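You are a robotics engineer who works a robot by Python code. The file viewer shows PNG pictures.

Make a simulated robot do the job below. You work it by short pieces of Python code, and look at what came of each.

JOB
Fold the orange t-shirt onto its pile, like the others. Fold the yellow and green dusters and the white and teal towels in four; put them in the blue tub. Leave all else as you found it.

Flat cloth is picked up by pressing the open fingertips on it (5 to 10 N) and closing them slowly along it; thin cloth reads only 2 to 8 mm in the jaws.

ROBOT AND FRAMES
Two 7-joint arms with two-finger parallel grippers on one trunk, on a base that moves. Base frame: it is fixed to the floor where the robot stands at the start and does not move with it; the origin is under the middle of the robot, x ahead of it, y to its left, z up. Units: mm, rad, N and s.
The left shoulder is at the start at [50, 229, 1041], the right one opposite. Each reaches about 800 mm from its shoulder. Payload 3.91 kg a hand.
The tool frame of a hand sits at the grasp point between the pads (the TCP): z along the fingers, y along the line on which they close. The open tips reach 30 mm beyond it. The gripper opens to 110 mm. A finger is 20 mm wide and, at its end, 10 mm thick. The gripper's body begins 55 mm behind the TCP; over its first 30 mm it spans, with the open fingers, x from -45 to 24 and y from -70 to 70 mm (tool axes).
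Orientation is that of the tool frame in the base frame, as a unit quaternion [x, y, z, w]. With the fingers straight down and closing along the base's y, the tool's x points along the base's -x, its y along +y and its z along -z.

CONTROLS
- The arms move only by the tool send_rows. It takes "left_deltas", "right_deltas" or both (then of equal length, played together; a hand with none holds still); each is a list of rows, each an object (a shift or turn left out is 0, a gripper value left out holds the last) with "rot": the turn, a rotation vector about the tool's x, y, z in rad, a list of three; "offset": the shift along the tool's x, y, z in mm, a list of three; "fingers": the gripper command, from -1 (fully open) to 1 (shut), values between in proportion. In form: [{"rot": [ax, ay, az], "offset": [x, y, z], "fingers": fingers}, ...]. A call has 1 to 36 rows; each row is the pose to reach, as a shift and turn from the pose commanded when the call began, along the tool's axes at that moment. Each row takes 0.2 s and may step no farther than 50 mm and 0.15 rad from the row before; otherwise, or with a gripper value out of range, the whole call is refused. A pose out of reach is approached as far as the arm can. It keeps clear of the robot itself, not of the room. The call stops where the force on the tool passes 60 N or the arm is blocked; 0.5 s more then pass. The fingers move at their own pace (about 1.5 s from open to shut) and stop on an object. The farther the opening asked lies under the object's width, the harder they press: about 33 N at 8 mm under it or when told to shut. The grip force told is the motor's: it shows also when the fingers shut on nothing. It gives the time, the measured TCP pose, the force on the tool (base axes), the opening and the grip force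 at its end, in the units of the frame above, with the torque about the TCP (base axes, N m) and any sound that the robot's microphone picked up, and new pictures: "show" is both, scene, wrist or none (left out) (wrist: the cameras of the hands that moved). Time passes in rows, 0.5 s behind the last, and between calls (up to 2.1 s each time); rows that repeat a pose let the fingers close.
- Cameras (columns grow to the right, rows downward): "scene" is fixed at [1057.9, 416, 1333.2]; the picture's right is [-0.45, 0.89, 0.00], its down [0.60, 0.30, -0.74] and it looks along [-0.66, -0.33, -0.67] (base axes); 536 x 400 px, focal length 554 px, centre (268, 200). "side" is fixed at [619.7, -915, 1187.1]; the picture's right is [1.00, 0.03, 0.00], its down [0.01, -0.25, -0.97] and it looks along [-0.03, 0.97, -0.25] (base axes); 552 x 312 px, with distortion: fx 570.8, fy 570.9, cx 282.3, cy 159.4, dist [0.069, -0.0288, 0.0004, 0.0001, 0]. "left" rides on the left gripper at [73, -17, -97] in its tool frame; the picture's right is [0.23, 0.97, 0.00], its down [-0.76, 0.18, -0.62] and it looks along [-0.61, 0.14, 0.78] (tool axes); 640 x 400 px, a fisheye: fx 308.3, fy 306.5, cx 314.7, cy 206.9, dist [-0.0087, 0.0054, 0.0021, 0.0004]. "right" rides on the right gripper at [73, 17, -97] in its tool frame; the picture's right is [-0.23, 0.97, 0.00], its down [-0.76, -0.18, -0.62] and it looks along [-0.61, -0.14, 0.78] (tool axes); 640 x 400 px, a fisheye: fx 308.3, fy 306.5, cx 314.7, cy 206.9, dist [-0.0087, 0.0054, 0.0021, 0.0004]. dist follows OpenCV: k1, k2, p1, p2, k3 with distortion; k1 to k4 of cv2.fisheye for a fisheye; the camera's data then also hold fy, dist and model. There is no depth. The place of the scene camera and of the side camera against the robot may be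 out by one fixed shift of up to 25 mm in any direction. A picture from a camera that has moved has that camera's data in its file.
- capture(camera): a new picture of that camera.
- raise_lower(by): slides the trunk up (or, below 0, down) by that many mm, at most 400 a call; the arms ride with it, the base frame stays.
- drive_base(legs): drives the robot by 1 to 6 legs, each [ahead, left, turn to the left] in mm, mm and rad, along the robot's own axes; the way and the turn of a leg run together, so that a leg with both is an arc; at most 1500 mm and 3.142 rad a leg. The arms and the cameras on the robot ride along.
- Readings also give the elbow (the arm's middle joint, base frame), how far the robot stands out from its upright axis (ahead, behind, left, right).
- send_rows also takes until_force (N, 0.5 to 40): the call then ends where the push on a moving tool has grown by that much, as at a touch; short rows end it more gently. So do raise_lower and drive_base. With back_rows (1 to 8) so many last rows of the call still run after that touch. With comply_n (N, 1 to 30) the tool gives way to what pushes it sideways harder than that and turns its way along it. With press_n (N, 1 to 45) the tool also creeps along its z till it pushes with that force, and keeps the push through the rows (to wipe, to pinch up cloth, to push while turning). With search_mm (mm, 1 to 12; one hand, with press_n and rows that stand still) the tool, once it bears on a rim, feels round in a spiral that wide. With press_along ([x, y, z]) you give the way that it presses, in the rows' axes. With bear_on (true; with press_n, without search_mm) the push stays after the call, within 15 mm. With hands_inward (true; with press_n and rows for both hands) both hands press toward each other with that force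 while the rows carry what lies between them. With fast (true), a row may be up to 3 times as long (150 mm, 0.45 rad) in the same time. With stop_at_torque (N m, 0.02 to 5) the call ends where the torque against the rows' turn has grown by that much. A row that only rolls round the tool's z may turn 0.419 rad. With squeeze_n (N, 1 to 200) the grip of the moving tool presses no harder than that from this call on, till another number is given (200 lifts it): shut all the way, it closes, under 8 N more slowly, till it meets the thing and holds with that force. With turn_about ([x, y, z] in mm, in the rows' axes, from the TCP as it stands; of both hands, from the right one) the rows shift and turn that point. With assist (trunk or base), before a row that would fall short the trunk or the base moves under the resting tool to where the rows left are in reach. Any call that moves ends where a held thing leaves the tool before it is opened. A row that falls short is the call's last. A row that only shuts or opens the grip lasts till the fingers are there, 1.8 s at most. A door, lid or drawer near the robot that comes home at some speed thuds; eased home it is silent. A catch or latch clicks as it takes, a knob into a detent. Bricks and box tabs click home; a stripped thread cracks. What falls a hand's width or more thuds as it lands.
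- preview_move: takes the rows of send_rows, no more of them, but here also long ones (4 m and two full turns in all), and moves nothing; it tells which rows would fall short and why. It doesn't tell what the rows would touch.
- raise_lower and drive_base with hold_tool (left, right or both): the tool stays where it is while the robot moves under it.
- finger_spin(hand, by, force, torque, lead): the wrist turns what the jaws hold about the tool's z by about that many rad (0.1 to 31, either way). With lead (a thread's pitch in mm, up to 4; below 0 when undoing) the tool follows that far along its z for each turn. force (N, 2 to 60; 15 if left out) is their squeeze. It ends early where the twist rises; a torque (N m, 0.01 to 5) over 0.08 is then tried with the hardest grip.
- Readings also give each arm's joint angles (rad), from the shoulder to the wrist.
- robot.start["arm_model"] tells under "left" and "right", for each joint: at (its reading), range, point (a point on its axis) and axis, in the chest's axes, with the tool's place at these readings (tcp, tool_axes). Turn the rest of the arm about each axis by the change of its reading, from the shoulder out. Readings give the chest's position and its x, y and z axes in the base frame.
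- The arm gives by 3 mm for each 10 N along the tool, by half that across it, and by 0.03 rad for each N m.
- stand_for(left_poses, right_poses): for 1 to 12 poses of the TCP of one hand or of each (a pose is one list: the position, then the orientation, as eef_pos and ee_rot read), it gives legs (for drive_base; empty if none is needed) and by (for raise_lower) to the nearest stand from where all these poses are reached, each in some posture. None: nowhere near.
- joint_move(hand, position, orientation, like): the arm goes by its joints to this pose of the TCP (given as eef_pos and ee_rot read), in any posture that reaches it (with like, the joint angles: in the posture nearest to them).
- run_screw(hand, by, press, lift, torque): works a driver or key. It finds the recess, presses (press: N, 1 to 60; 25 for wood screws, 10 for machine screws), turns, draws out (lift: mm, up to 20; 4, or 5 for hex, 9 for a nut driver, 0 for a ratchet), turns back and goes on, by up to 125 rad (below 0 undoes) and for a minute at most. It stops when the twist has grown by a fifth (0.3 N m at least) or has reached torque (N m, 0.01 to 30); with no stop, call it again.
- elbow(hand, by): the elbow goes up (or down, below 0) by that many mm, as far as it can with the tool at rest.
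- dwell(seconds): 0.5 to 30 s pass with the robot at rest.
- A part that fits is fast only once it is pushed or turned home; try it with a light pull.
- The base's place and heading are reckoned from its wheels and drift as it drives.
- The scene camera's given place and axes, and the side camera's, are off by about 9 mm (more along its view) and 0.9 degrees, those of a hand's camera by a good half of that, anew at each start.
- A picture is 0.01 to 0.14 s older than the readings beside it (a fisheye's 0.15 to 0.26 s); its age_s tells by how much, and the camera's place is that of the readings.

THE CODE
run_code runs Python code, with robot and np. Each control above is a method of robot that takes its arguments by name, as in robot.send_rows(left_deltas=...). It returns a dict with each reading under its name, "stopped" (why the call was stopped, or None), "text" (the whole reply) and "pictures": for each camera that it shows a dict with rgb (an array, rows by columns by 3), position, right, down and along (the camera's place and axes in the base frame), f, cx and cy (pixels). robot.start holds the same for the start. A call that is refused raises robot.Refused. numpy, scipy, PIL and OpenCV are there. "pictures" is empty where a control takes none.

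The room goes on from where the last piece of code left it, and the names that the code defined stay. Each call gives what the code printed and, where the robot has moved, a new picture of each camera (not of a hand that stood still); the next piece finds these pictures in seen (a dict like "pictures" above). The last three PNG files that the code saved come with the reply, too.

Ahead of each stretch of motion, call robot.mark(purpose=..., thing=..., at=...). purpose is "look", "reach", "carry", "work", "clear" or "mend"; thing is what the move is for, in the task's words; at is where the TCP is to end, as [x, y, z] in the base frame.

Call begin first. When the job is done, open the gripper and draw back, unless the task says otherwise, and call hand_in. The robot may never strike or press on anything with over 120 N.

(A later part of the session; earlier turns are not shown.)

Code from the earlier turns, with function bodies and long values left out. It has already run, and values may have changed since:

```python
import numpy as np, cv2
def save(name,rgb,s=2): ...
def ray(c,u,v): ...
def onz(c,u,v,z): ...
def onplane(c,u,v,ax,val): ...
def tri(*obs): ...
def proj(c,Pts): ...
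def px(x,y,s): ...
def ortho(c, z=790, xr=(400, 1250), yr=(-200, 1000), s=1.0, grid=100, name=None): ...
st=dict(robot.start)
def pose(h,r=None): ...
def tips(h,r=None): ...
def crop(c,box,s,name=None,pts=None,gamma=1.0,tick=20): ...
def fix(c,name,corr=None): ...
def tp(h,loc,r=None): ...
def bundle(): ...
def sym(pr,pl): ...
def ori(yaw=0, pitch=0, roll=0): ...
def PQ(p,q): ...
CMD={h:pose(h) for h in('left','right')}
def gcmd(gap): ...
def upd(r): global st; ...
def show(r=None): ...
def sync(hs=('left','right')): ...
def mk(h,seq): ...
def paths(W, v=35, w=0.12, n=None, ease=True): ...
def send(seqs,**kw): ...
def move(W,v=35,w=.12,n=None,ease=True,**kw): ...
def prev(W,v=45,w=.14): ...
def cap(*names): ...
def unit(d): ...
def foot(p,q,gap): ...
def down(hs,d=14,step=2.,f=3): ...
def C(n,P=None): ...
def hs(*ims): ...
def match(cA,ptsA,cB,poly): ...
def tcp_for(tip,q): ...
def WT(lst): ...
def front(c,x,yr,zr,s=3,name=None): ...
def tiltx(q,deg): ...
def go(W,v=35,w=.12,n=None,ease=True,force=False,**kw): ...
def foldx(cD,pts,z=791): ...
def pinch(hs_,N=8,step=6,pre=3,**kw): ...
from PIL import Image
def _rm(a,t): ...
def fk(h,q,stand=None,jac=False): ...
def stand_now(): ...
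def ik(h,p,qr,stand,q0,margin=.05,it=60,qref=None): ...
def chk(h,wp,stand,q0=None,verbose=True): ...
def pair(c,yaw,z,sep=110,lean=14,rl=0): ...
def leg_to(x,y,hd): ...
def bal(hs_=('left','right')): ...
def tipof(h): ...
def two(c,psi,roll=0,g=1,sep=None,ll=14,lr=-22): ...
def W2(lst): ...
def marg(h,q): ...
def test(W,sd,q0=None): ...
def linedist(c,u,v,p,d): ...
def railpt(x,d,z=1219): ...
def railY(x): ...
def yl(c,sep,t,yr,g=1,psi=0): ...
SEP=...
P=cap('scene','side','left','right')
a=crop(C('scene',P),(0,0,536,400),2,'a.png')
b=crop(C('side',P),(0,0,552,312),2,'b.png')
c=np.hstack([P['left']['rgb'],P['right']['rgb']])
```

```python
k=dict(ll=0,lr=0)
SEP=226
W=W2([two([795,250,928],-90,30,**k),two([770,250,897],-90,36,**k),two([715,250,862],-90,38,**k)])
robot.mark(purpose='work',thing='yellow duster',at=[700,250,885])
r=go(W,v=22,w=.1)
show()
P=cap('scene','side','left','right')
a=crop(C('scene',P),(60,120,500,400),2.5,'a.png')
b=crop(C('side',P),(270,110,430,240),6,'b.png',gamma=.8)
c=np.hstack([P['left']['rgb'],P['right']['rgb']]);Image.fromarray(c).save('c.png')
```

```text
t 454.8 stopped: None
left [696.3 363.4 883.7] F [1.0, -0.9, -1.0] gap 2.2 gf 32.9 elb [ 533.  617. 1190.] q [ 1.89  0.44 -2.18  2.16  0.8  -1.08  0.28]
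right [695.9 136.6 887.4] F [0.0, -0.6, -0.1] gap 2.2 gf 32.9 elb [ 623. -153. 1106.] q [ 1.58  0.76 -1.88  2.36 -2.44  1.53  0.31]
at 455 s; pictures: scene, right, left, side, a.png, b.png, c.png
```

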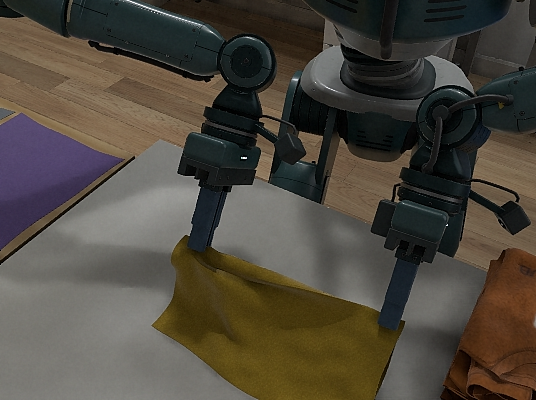

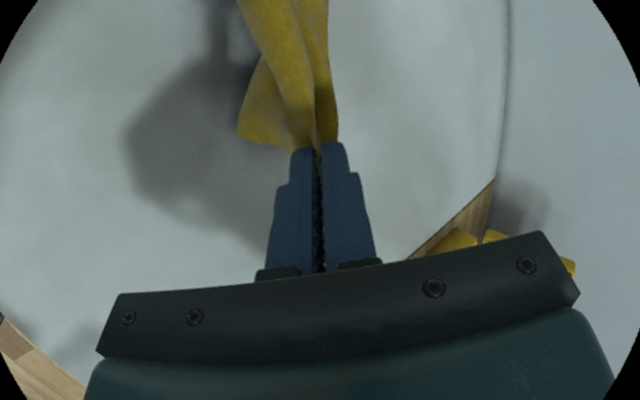

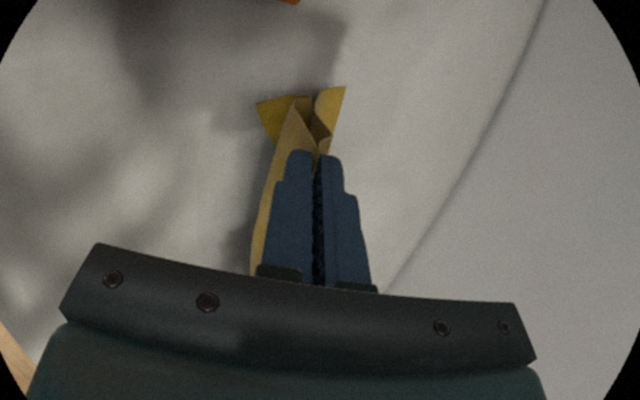

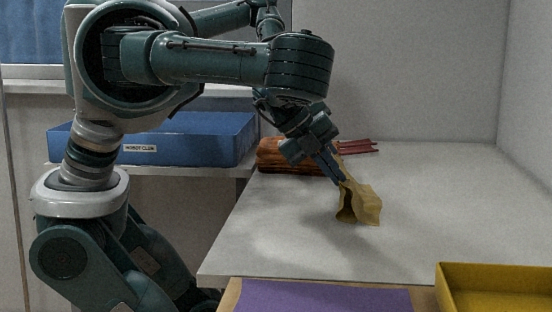

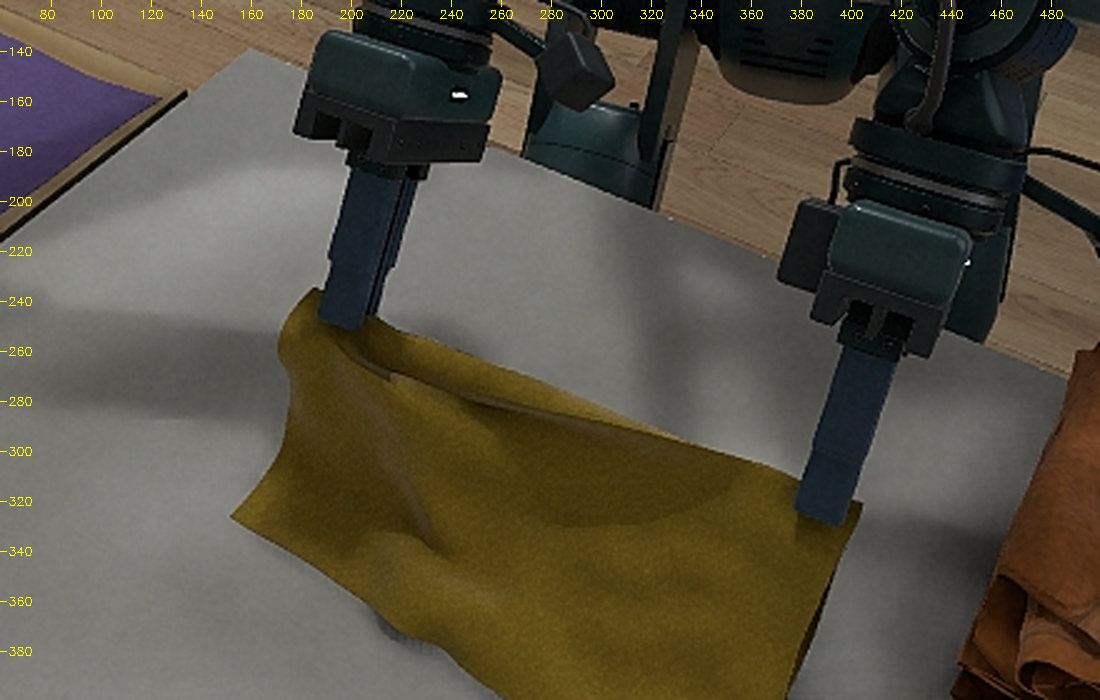

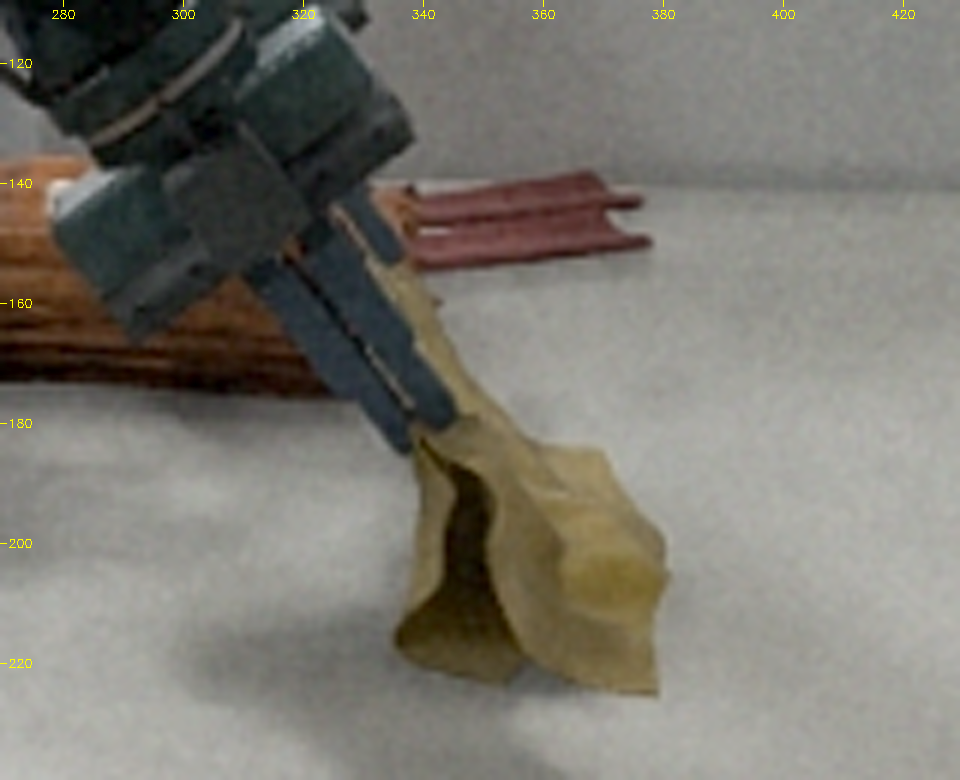

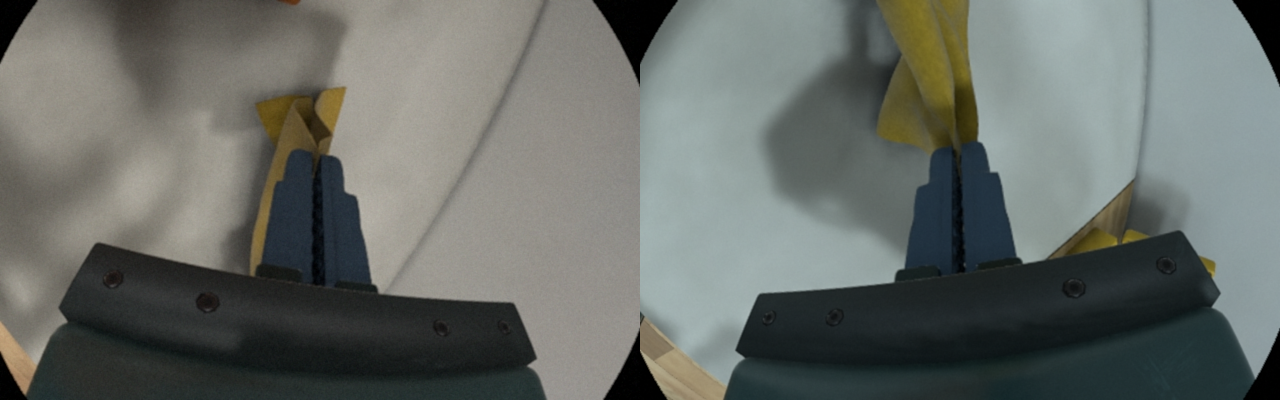

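```python
L=C('left',P);R=C('right',P);S=C('side',P)
for uv in [(257,103),(345,87),(310,97),(295,101),(272,140)]:
    print(uv,onz(L,*uv,786).round(),onz(L,*uv,800).round())
for uv in [(238,133),(262,57),(290,148)]:
    print('R',uv,onz(R,*uv,786).round(),onz(R,*uv,800).round())
for uv in [(335,216),(355,223),(379,225)]:
    print('S',uv,onplane(S,*uv,1,120).round())
a=crop(L,(220,60,380,260),5,gamma=.8);b=crop(R,(200,0,380,200),5,gamma=.8)
Image.fromarray(hs(a,b)).save('a.png')
```

```text
(257, 103) [724. 368. 786.] [716. 374. 800.]
(345, 87) [800. 379. 786.] [785. 384. 800.]
(310, 97) [767. 370. 786.] [755. 376. 800.]
(295, 101) [755. 368. 786.] [743. 374. 800.]
(272, 140) [742. 337. 786.] [731. 346. 800.]
R (238, 133) [707. 139. 786.] [702. 144. 800.]
R (262, 57) [740. 181. 786.] [734. 183. 800.]
R (290, 148) [740. 109. 786.] [733. 117. 800.]
S (335, 216) [702. 120. 799.]
S (355, 223) [741. 120. 785.]
S (379, 225) [787. 120. 782.]
at 455 s; pictures: a.png
```

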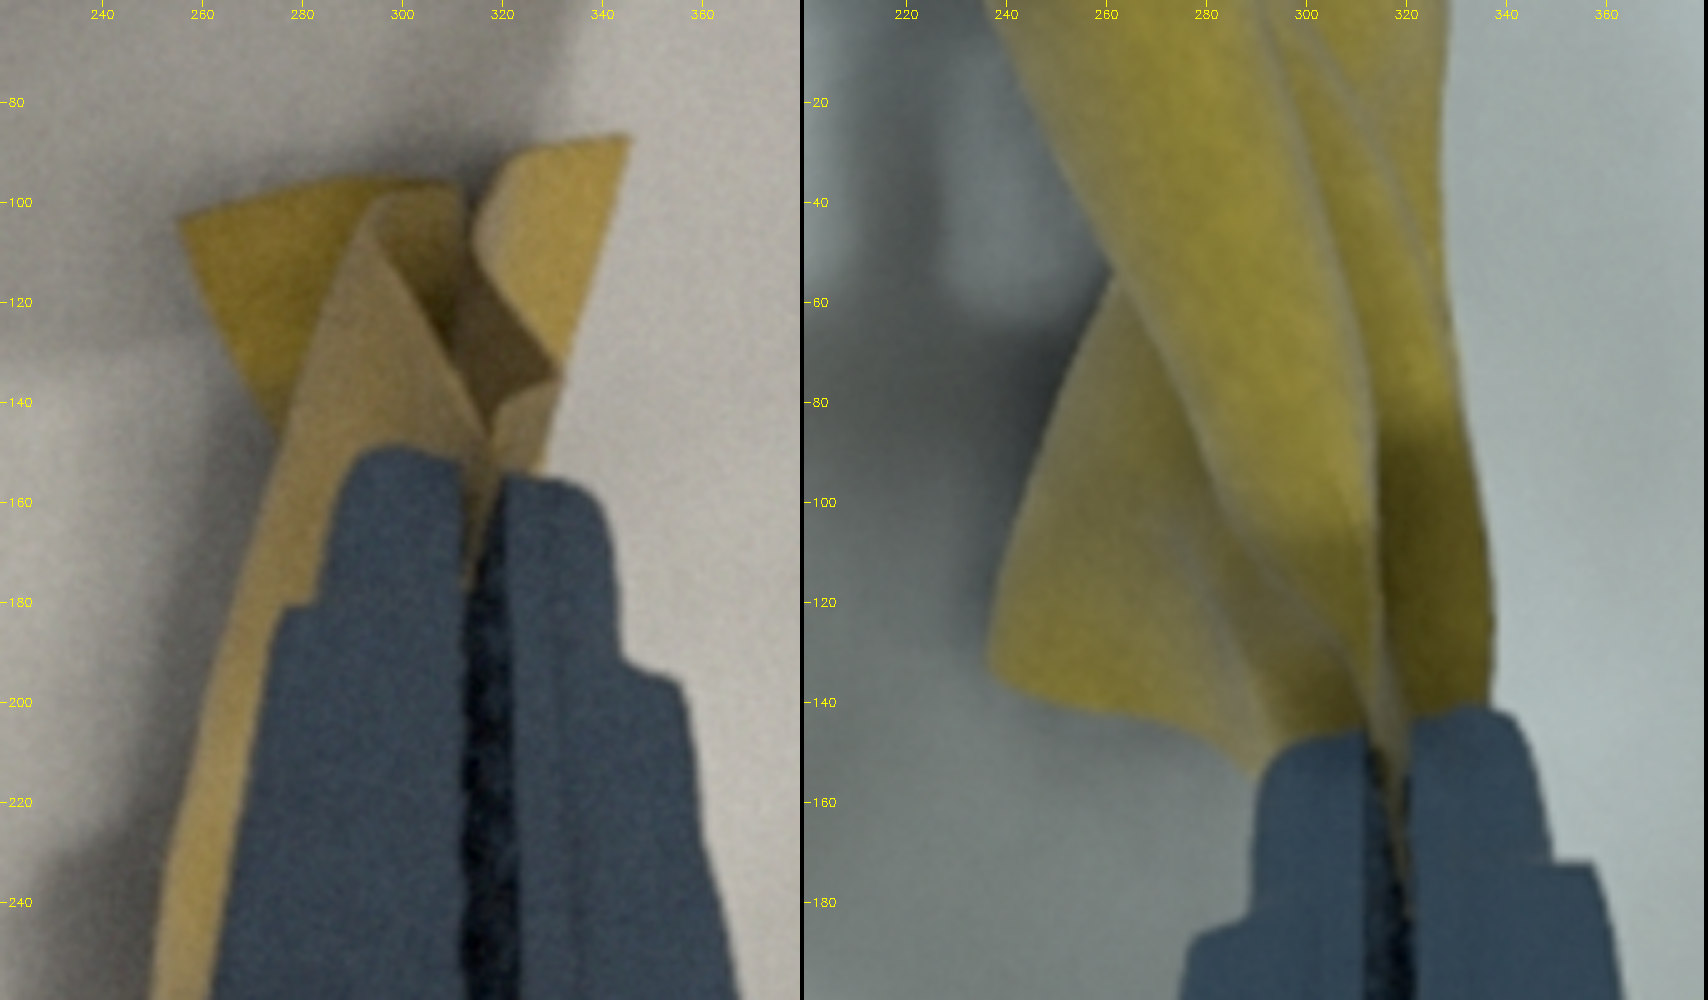

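```python
W=W2([two([680,250,880],-90,28,**k),two([642,250,882],-90,18,**k)])
robot.mark(purpose='work',thing='yellow duster',at=[633,250,910])
r=go(W,v=20,w=.1)
show()
P=cap('scene','side','left','right')
L=C('left',P);R=C('right',P);S=C('side',P)
a=crop(C('scene',P),(100,120,500,400),2.5,'a.png')
b=crop(S,(260,110,420,240),6,'b.png',gamma=.8)
a=crop(L,(240,40,420,260),4,gamma=.8);b=crop(R,(240,0,420,200),4,gamma=.8)
Image.fromarray(hs(a,b)).save('c.png')
```

```text
t 457.0 stopped: None
left [632.7 363.6 909.2] F [0.5, -0.2, -0.9] gap 2.2 gf 32.8 elb [ 513.  625. 1225.] q [ 2.02  0.48 -2.11  2.21  1.37 -1.07  0.01]
right [632.6 135.6 910.4] F [0.1, -0.6, 0.0] gap 2.6 gf 32.8 elb [ 619. -159. 1122.] q [ 1.63  0.78 -1.72  2.41 -1.93  1.55  0.24]
at 457 s; pictures: scene, right, left, side, a.png, b.png, c.png
```

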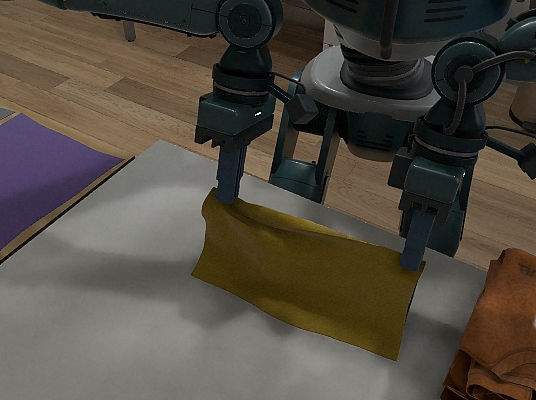

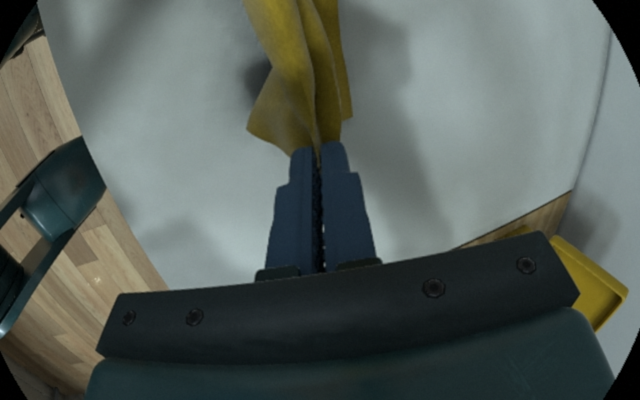

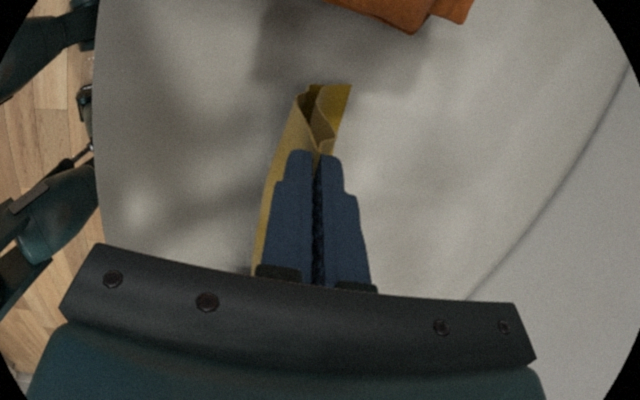

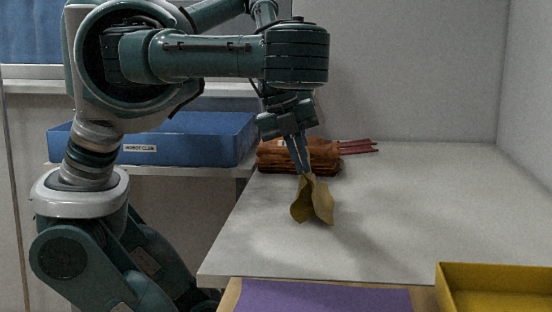

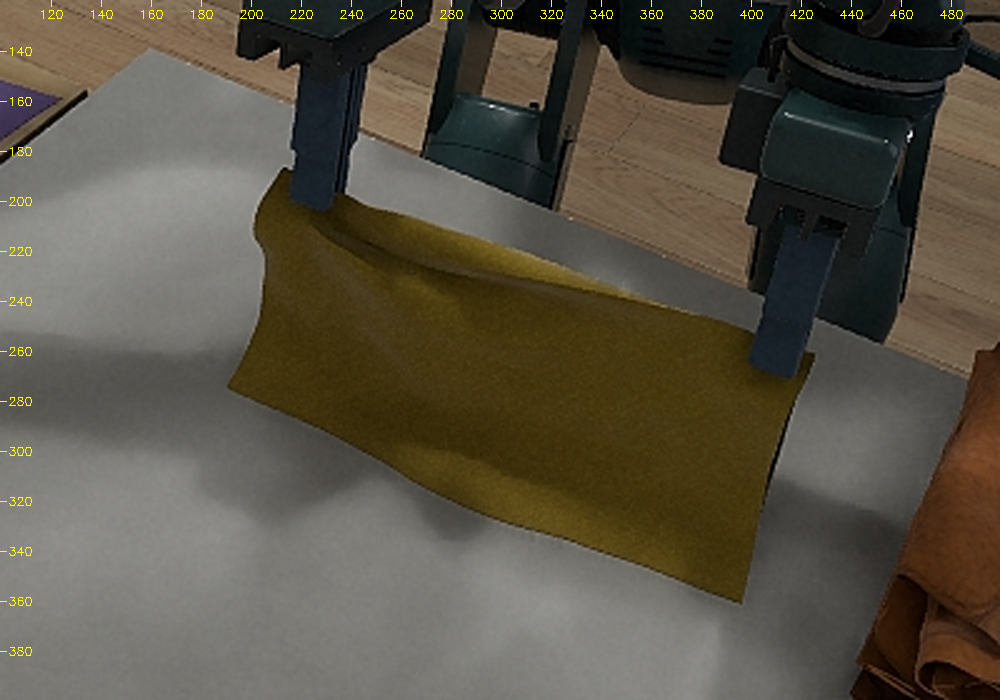

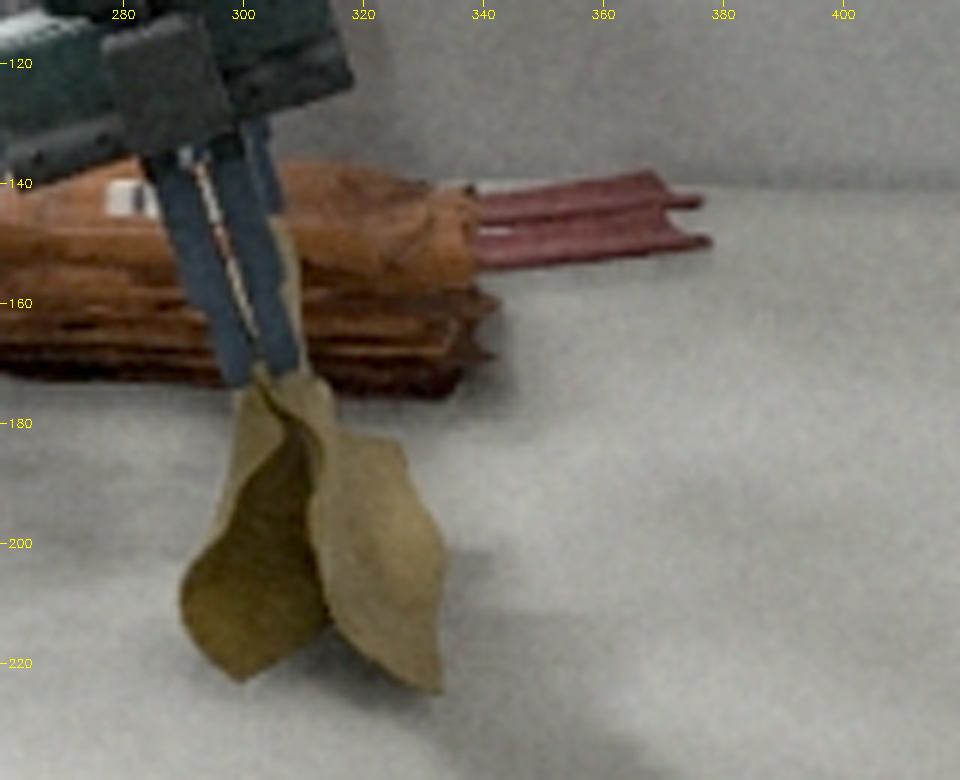

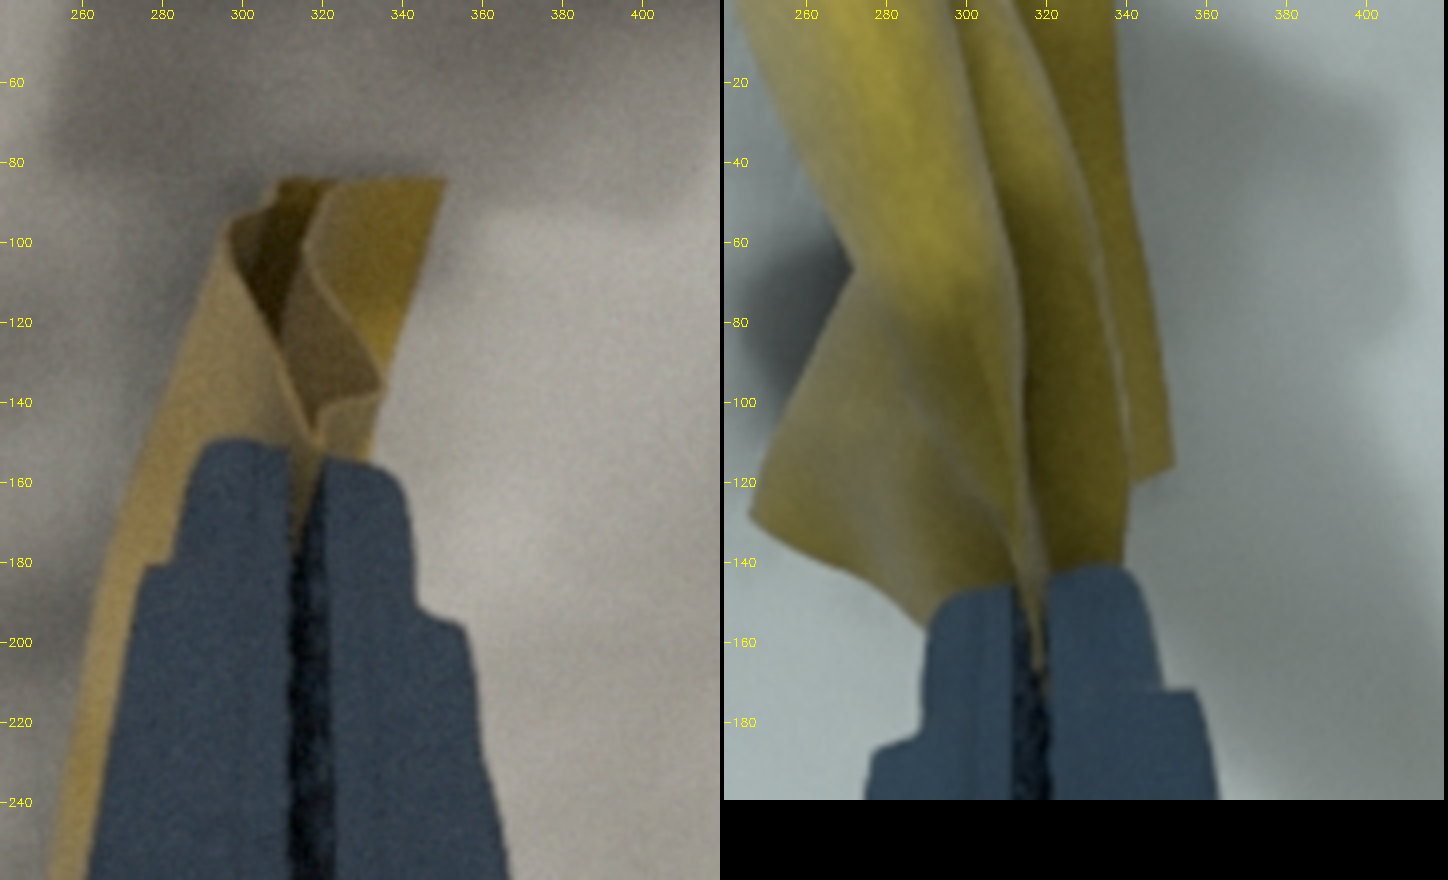

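```python
W=W2([two([612,250,872],-90,14,**k),two([578,250,846],-90,10,**k),two([553,250,818],-90,8,**k),two([541,250,802],-90,8,**k)])
print(test(W,stand_now(),{h:st[h+'_joint angles'] for h in W}))
prev(W) if 0 else None
s=paths(W,16,.1);print(robot.preview_move(**{h+'_deltas':mk(h,x) for h,x in s.items()})['text'])
print(onz(L,95,150,783),onz(L,120,240,783),onz(R,105,190,783),onz(R,160,285,783))
```

```text
[('l', 0, np.float64(0.14)), ('r', 33, np.float64(0.1))]
right hand would fall short: row 8, 9 (row 8: joint 4 at its end (1 is at the shoulder); short by 8.0 mm and 0.0 rad; the last pose is in reach with the trunk moved by 50.0 mm; with assist the robot looks for a place from which the rows are in reach)
[505.85204987 319.66056719 783.        ] [510.6289894  220.98971326 783.        ] [485.36744209 129.62449766 783.        ] [470.49595226  12.51775903 783.        ]
at 457 s; pictures: scene, side
```

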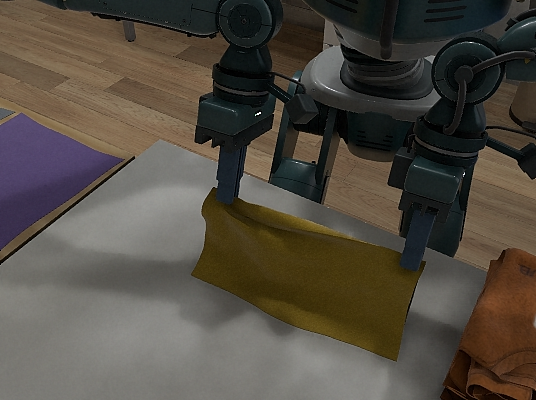

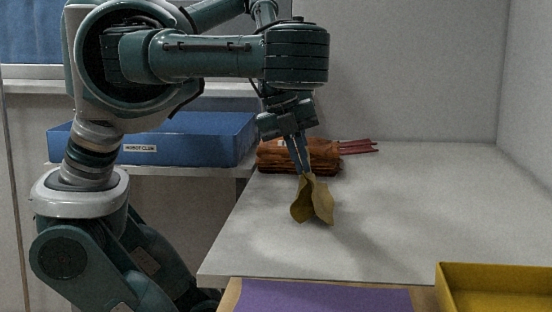

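```python
W=W2([two([612,250,872],-90,14,**k),two([578,251,846],-90,8,**k),two([554,253,818],-90,4,**k),two([543,254,802],-90,3,**k)])
robot.mark(purpose='work',thing='yellow duster',at=[542,254,832])
r=go(W,v=16,w=.1)
show()
P=cap('scene','side','left','right')
L=C('left',P);R=C('right',P);S=C('side',P)
a=crop(C('scene',P),(180,140,500,380),3,'a.png')
b=crop(S,(210,140,370,260),6,'b.png',gamma=.8)
a=crop(L,(260,40,460,260),4,gamma=.8);b=crop(R,(260,0,460,220),4,gamma=.8)
Image.fromarray(hs(a,b)).save('c.png')
```

```text
t 459.3 stopped: None
left [540.5 367.7 829.8] F [0.7, -0.4, -0.5] gap 2.2 gf 32.8 elb [ 532.  624. 1177.] q [ 1.85  0.46 -2.21  2.31  1.34 -1.03  0.11]
right [541.5 140.3 832.1] F [-0.2, -0.8, 0.0] gap 2.6 gf 33.6 elb [ 625. -142. 1068.] q [ 1.42  0.72 -1.83  2.47 -1.98  1.46  0.39]
at 459 s; pictures: scene, right, left, side, a.png, b.png, c.png
```

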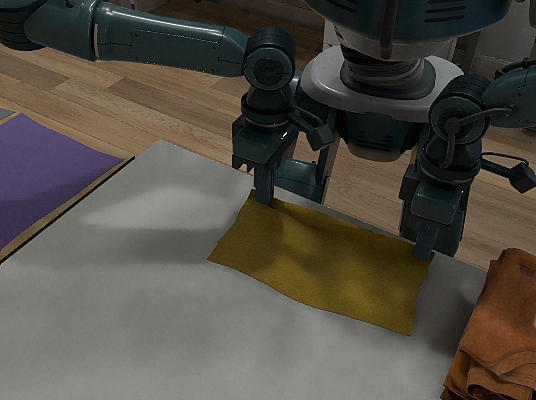

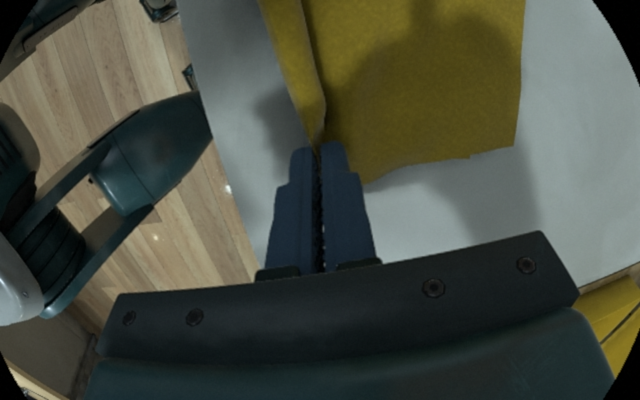

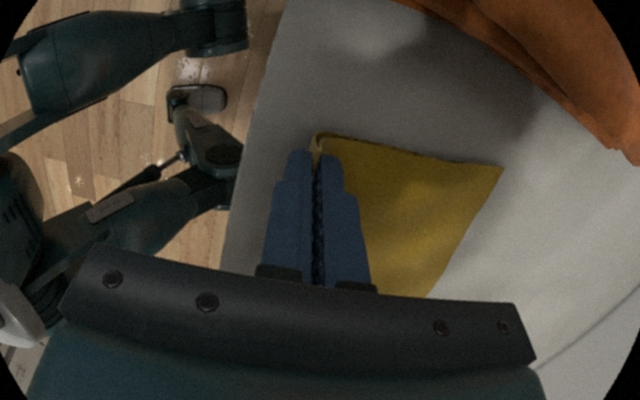

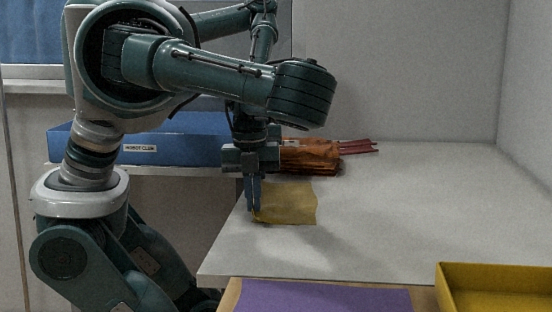

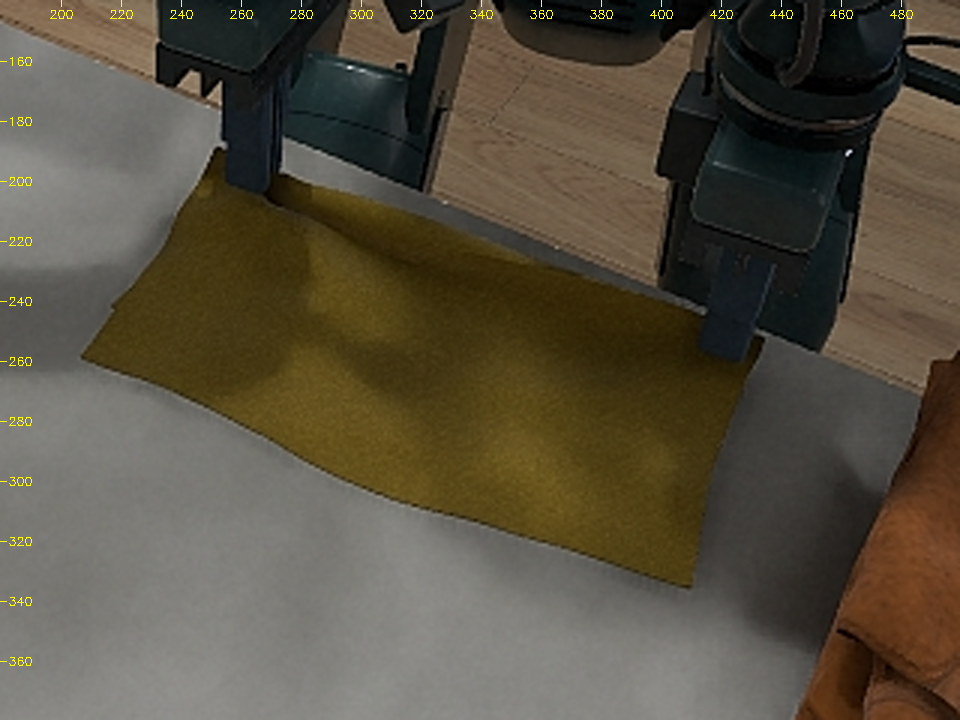

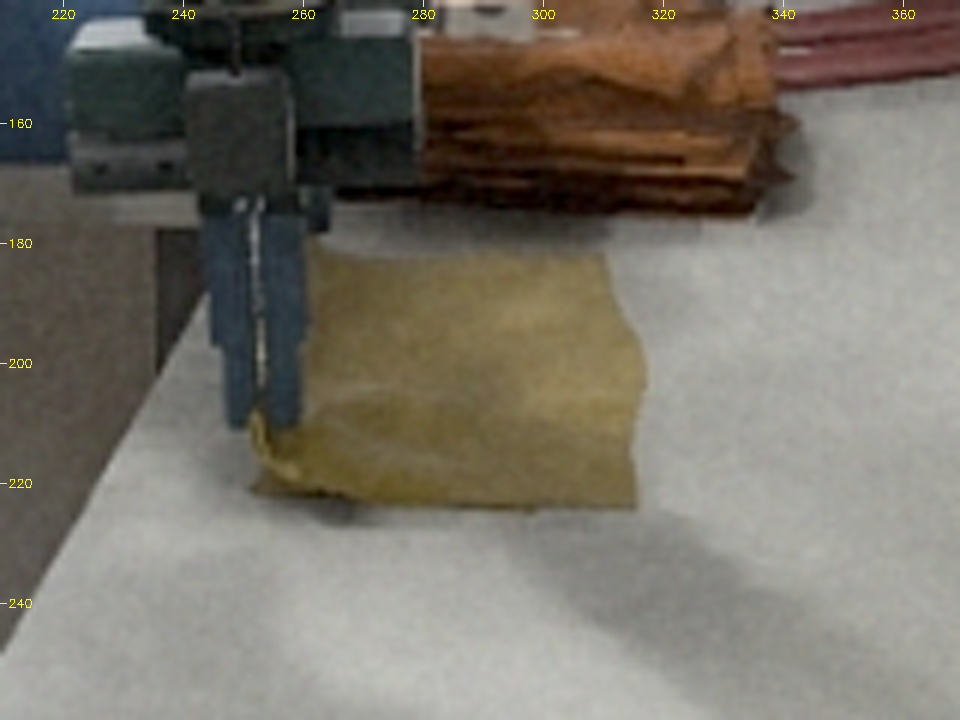

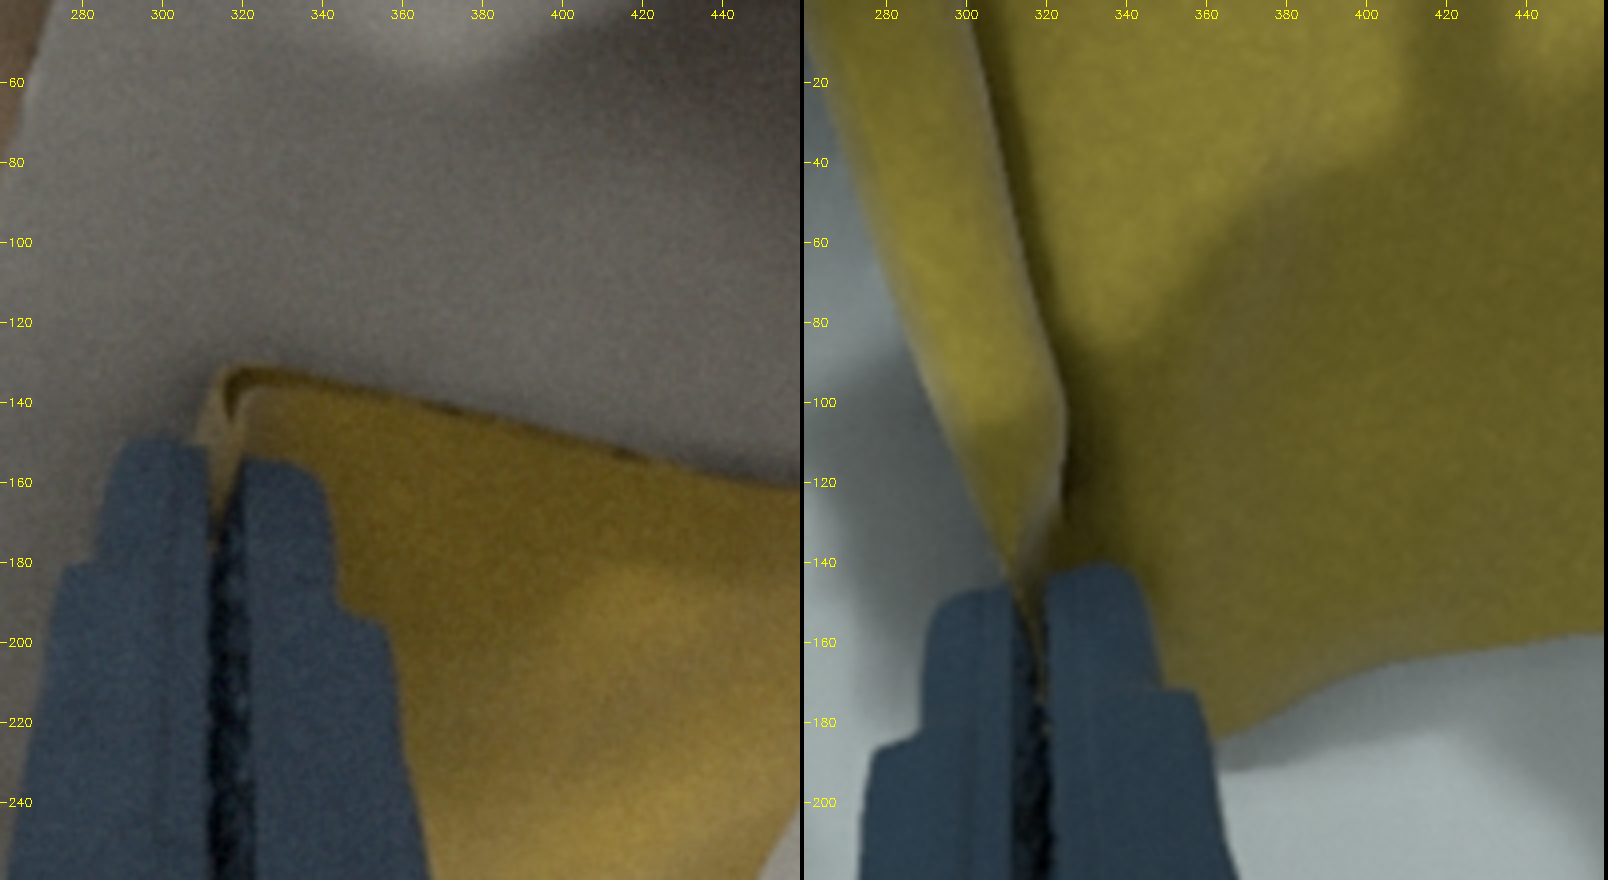

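```python
Sc=C('scene',P)
for uv in [(515,146),(470,158),(520,0),(365,183)]: print('R',uv,onz(R,*uv,786).round())
for uv in [(503,168),(430,295),(318,132)]: print('L',uv,onz(L,*uv,786).round())
for uv in [(207,258),(217,242),(410,335),(300,301)]: print('Sc',uv,onz(Sc,*uv,786).round())
for uv in [(251,221),(298,225),(315,224)]: print('S',uv,onplane(S,*uv,1,118).round())
a=crop(R,(320,60,560,220),5,'a.png',gamma=.8)
a=crop(L,(300,100,540,300),5,'b.png',gamma=.8)
b=crop(S,(235,195,325,235),12,'c.png',gamma=.8)
```

```text
R (515, 146) [664. 115. 786.]
R (470, 158) [630. 113. 786.]
R (520, 0) [664. 204. 786.]
R (365, 183) [564. 111. 786.]
L (503, 168) [661. 388. 786.]
L (430, 295) [674. 257. 786.]
L (318, 132) [542. 382. 786.]
Sc (207, 258) [665. 114. 786.]
Sc (217, 242) [633. 111. 786.]
Sc (410, 335) [660. 389. 786.]
Sc (300, 301) [673. 254. 786.]
S (251, 221) [539. 118. 789.]
S (298, 225) [630. 118. 781.]
S (315, 224) [663. 118. 783.]
at 459 s; pictures: a.png, b.png, c.png
```

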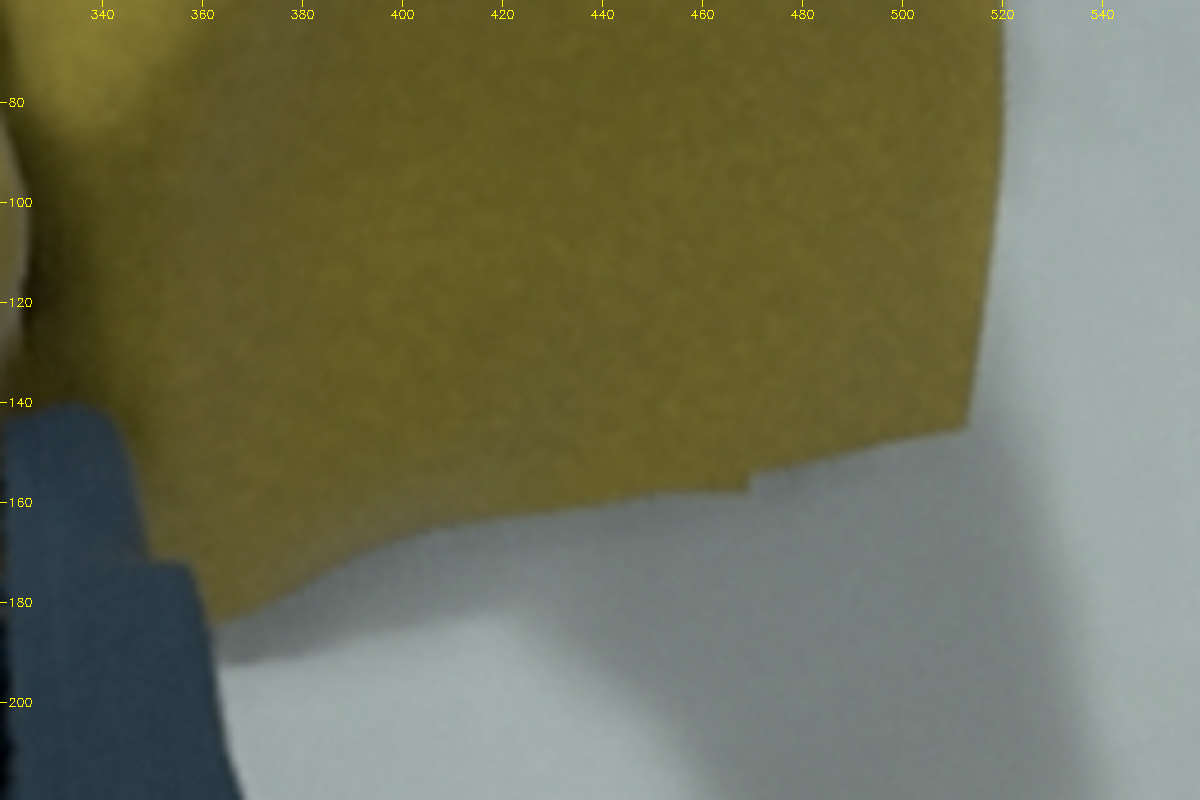

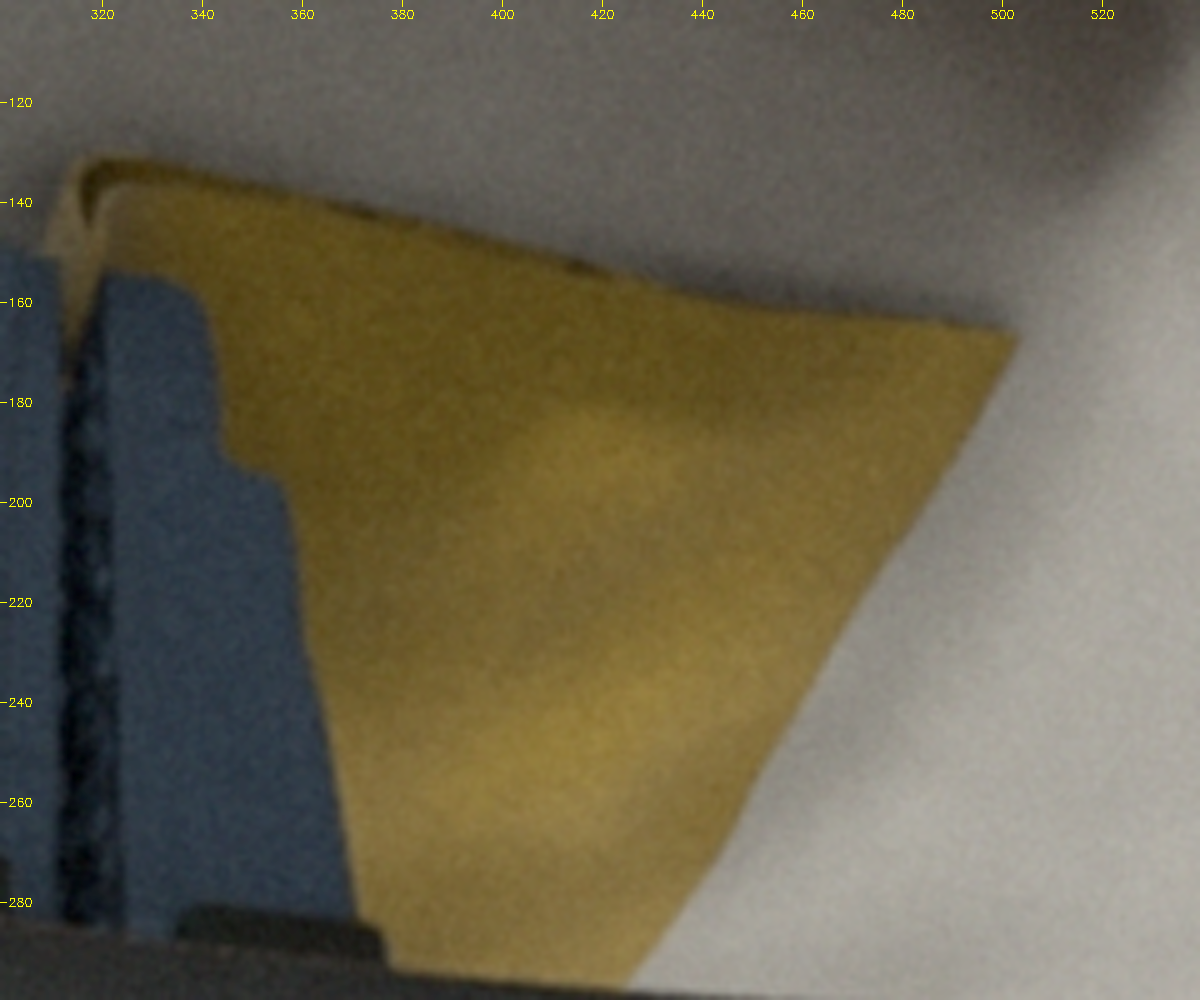

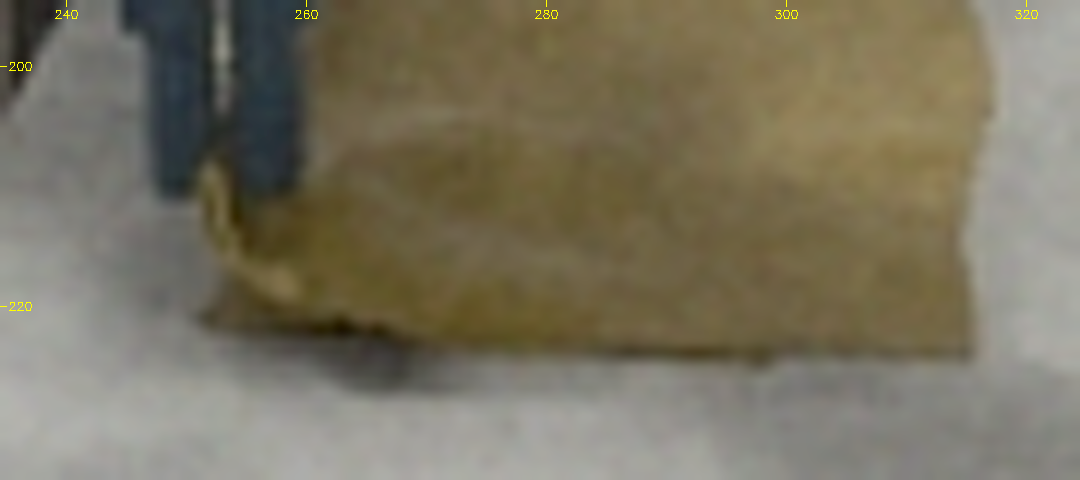

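```python
g1,g2=gcmd(22),gcmd(36)
sd=stand_now();print(sd)
q0={h:st[h+'_joint angles'] for h in ('left','right')}
Wp=W2([two([603,251,900],-45,0,g2,sep=170,ll=8,lr=-12),two([603,251,850],0,0,g2,sep=88),two([603,251,787],0,0,g2,sep=88),two([603,251,1020],0,0,g2,sep=88)])
print(test(Wp,sd,q0))
W=W2([two([542,254,802],-90,3,g1,**k),two([541,254,806],-90,2,g2,**k),two([546,254,835],-90,0,g2,**k),two([572,253,880],-75,0,g2,sep=215,ll=3,lr=-5)])
s=paths(W,16,.1);print(robot.preview_move(**{h+'_deltas':mk(h,x) for h,x in s.items()})['text'])
for h in W: W[h]=W[h]+Wp[h]
print(robot.preview_move(**{h+'_deltas':mk(h,x) for h,x in W.items()})['text'])
```

```text
(267.9, 222.1, np.float64(9.485871256247924), 1111.2)
[('l', 0, np.float64(0.16)), ('r', 0, np.float64(0.19))]
every row is in reach
every row is in reach
at 460 s; pictures: scene, side
```

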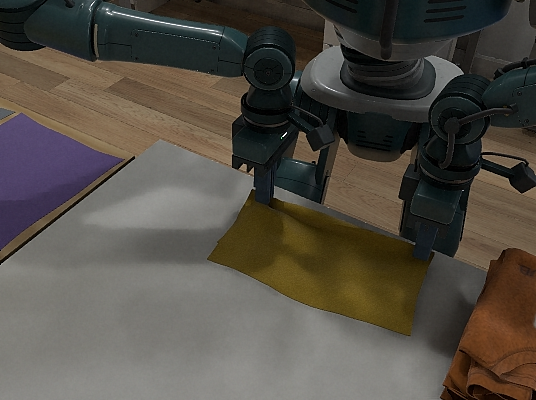

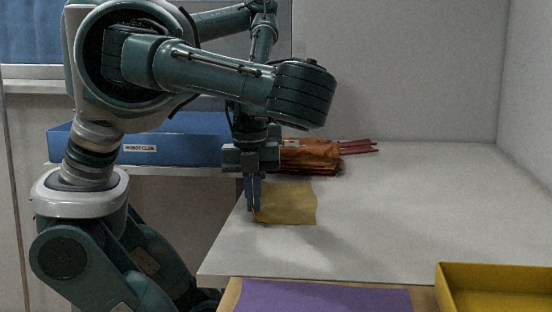

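```python
W=W2([two([542,254,805],-90,2,g2,**k),two([545,254,835],-90,0,g2,**k),two([572,253,875],-75,0,g2,sep=215,ll=3,lr=-5)])
s=paths(W,16,.1)
seq={h:[(CMD[h][0],CMD[h][1],g1)]+[(p,q,g2) for p,q,g in s[h]] for h in s}
robot.mark(purpose='clear',thing='yellow duster',at=[572,253,905])
r=send(seq)
show()
P=cap('scene','side','left','right')
L=C('left',P);R=C('right',P);S=C('side',P);Sc=C('scene',P)
a=ortho(Sc,786,(480,720),(80,420),3,50,'a.png')
b=crop(S,(225,165,335,240),9,'b.png',gamma=.8)
Image.fromarray(hs(ortho(L,786,(480,720),(250,420),3,50),ortho(R,786,(480,720),(80,330),3,50))).save('c.png')
```

```text
t 462.5 stopped: None
left [543.7 359.2 903.6] F [0.7, 0.2, -0.6] gap 35.8 gf 0.1 elb [ 505.  640. 1218.] q [ 2.    0.54 -2.06  2.33  1.66 -1.08  0.21]
right [600.5 146.  905.3] F [0.1, -0.9, 0.2] gap 35.8 gf 0.1 elb [ 612. -170. 1113.] q [ 1.58  0.82 -1.65  2.32 -1.6   1.43 -0.16]
at 463 s; pictures: scene, right, left, side, a.png, b.png, c.png
```

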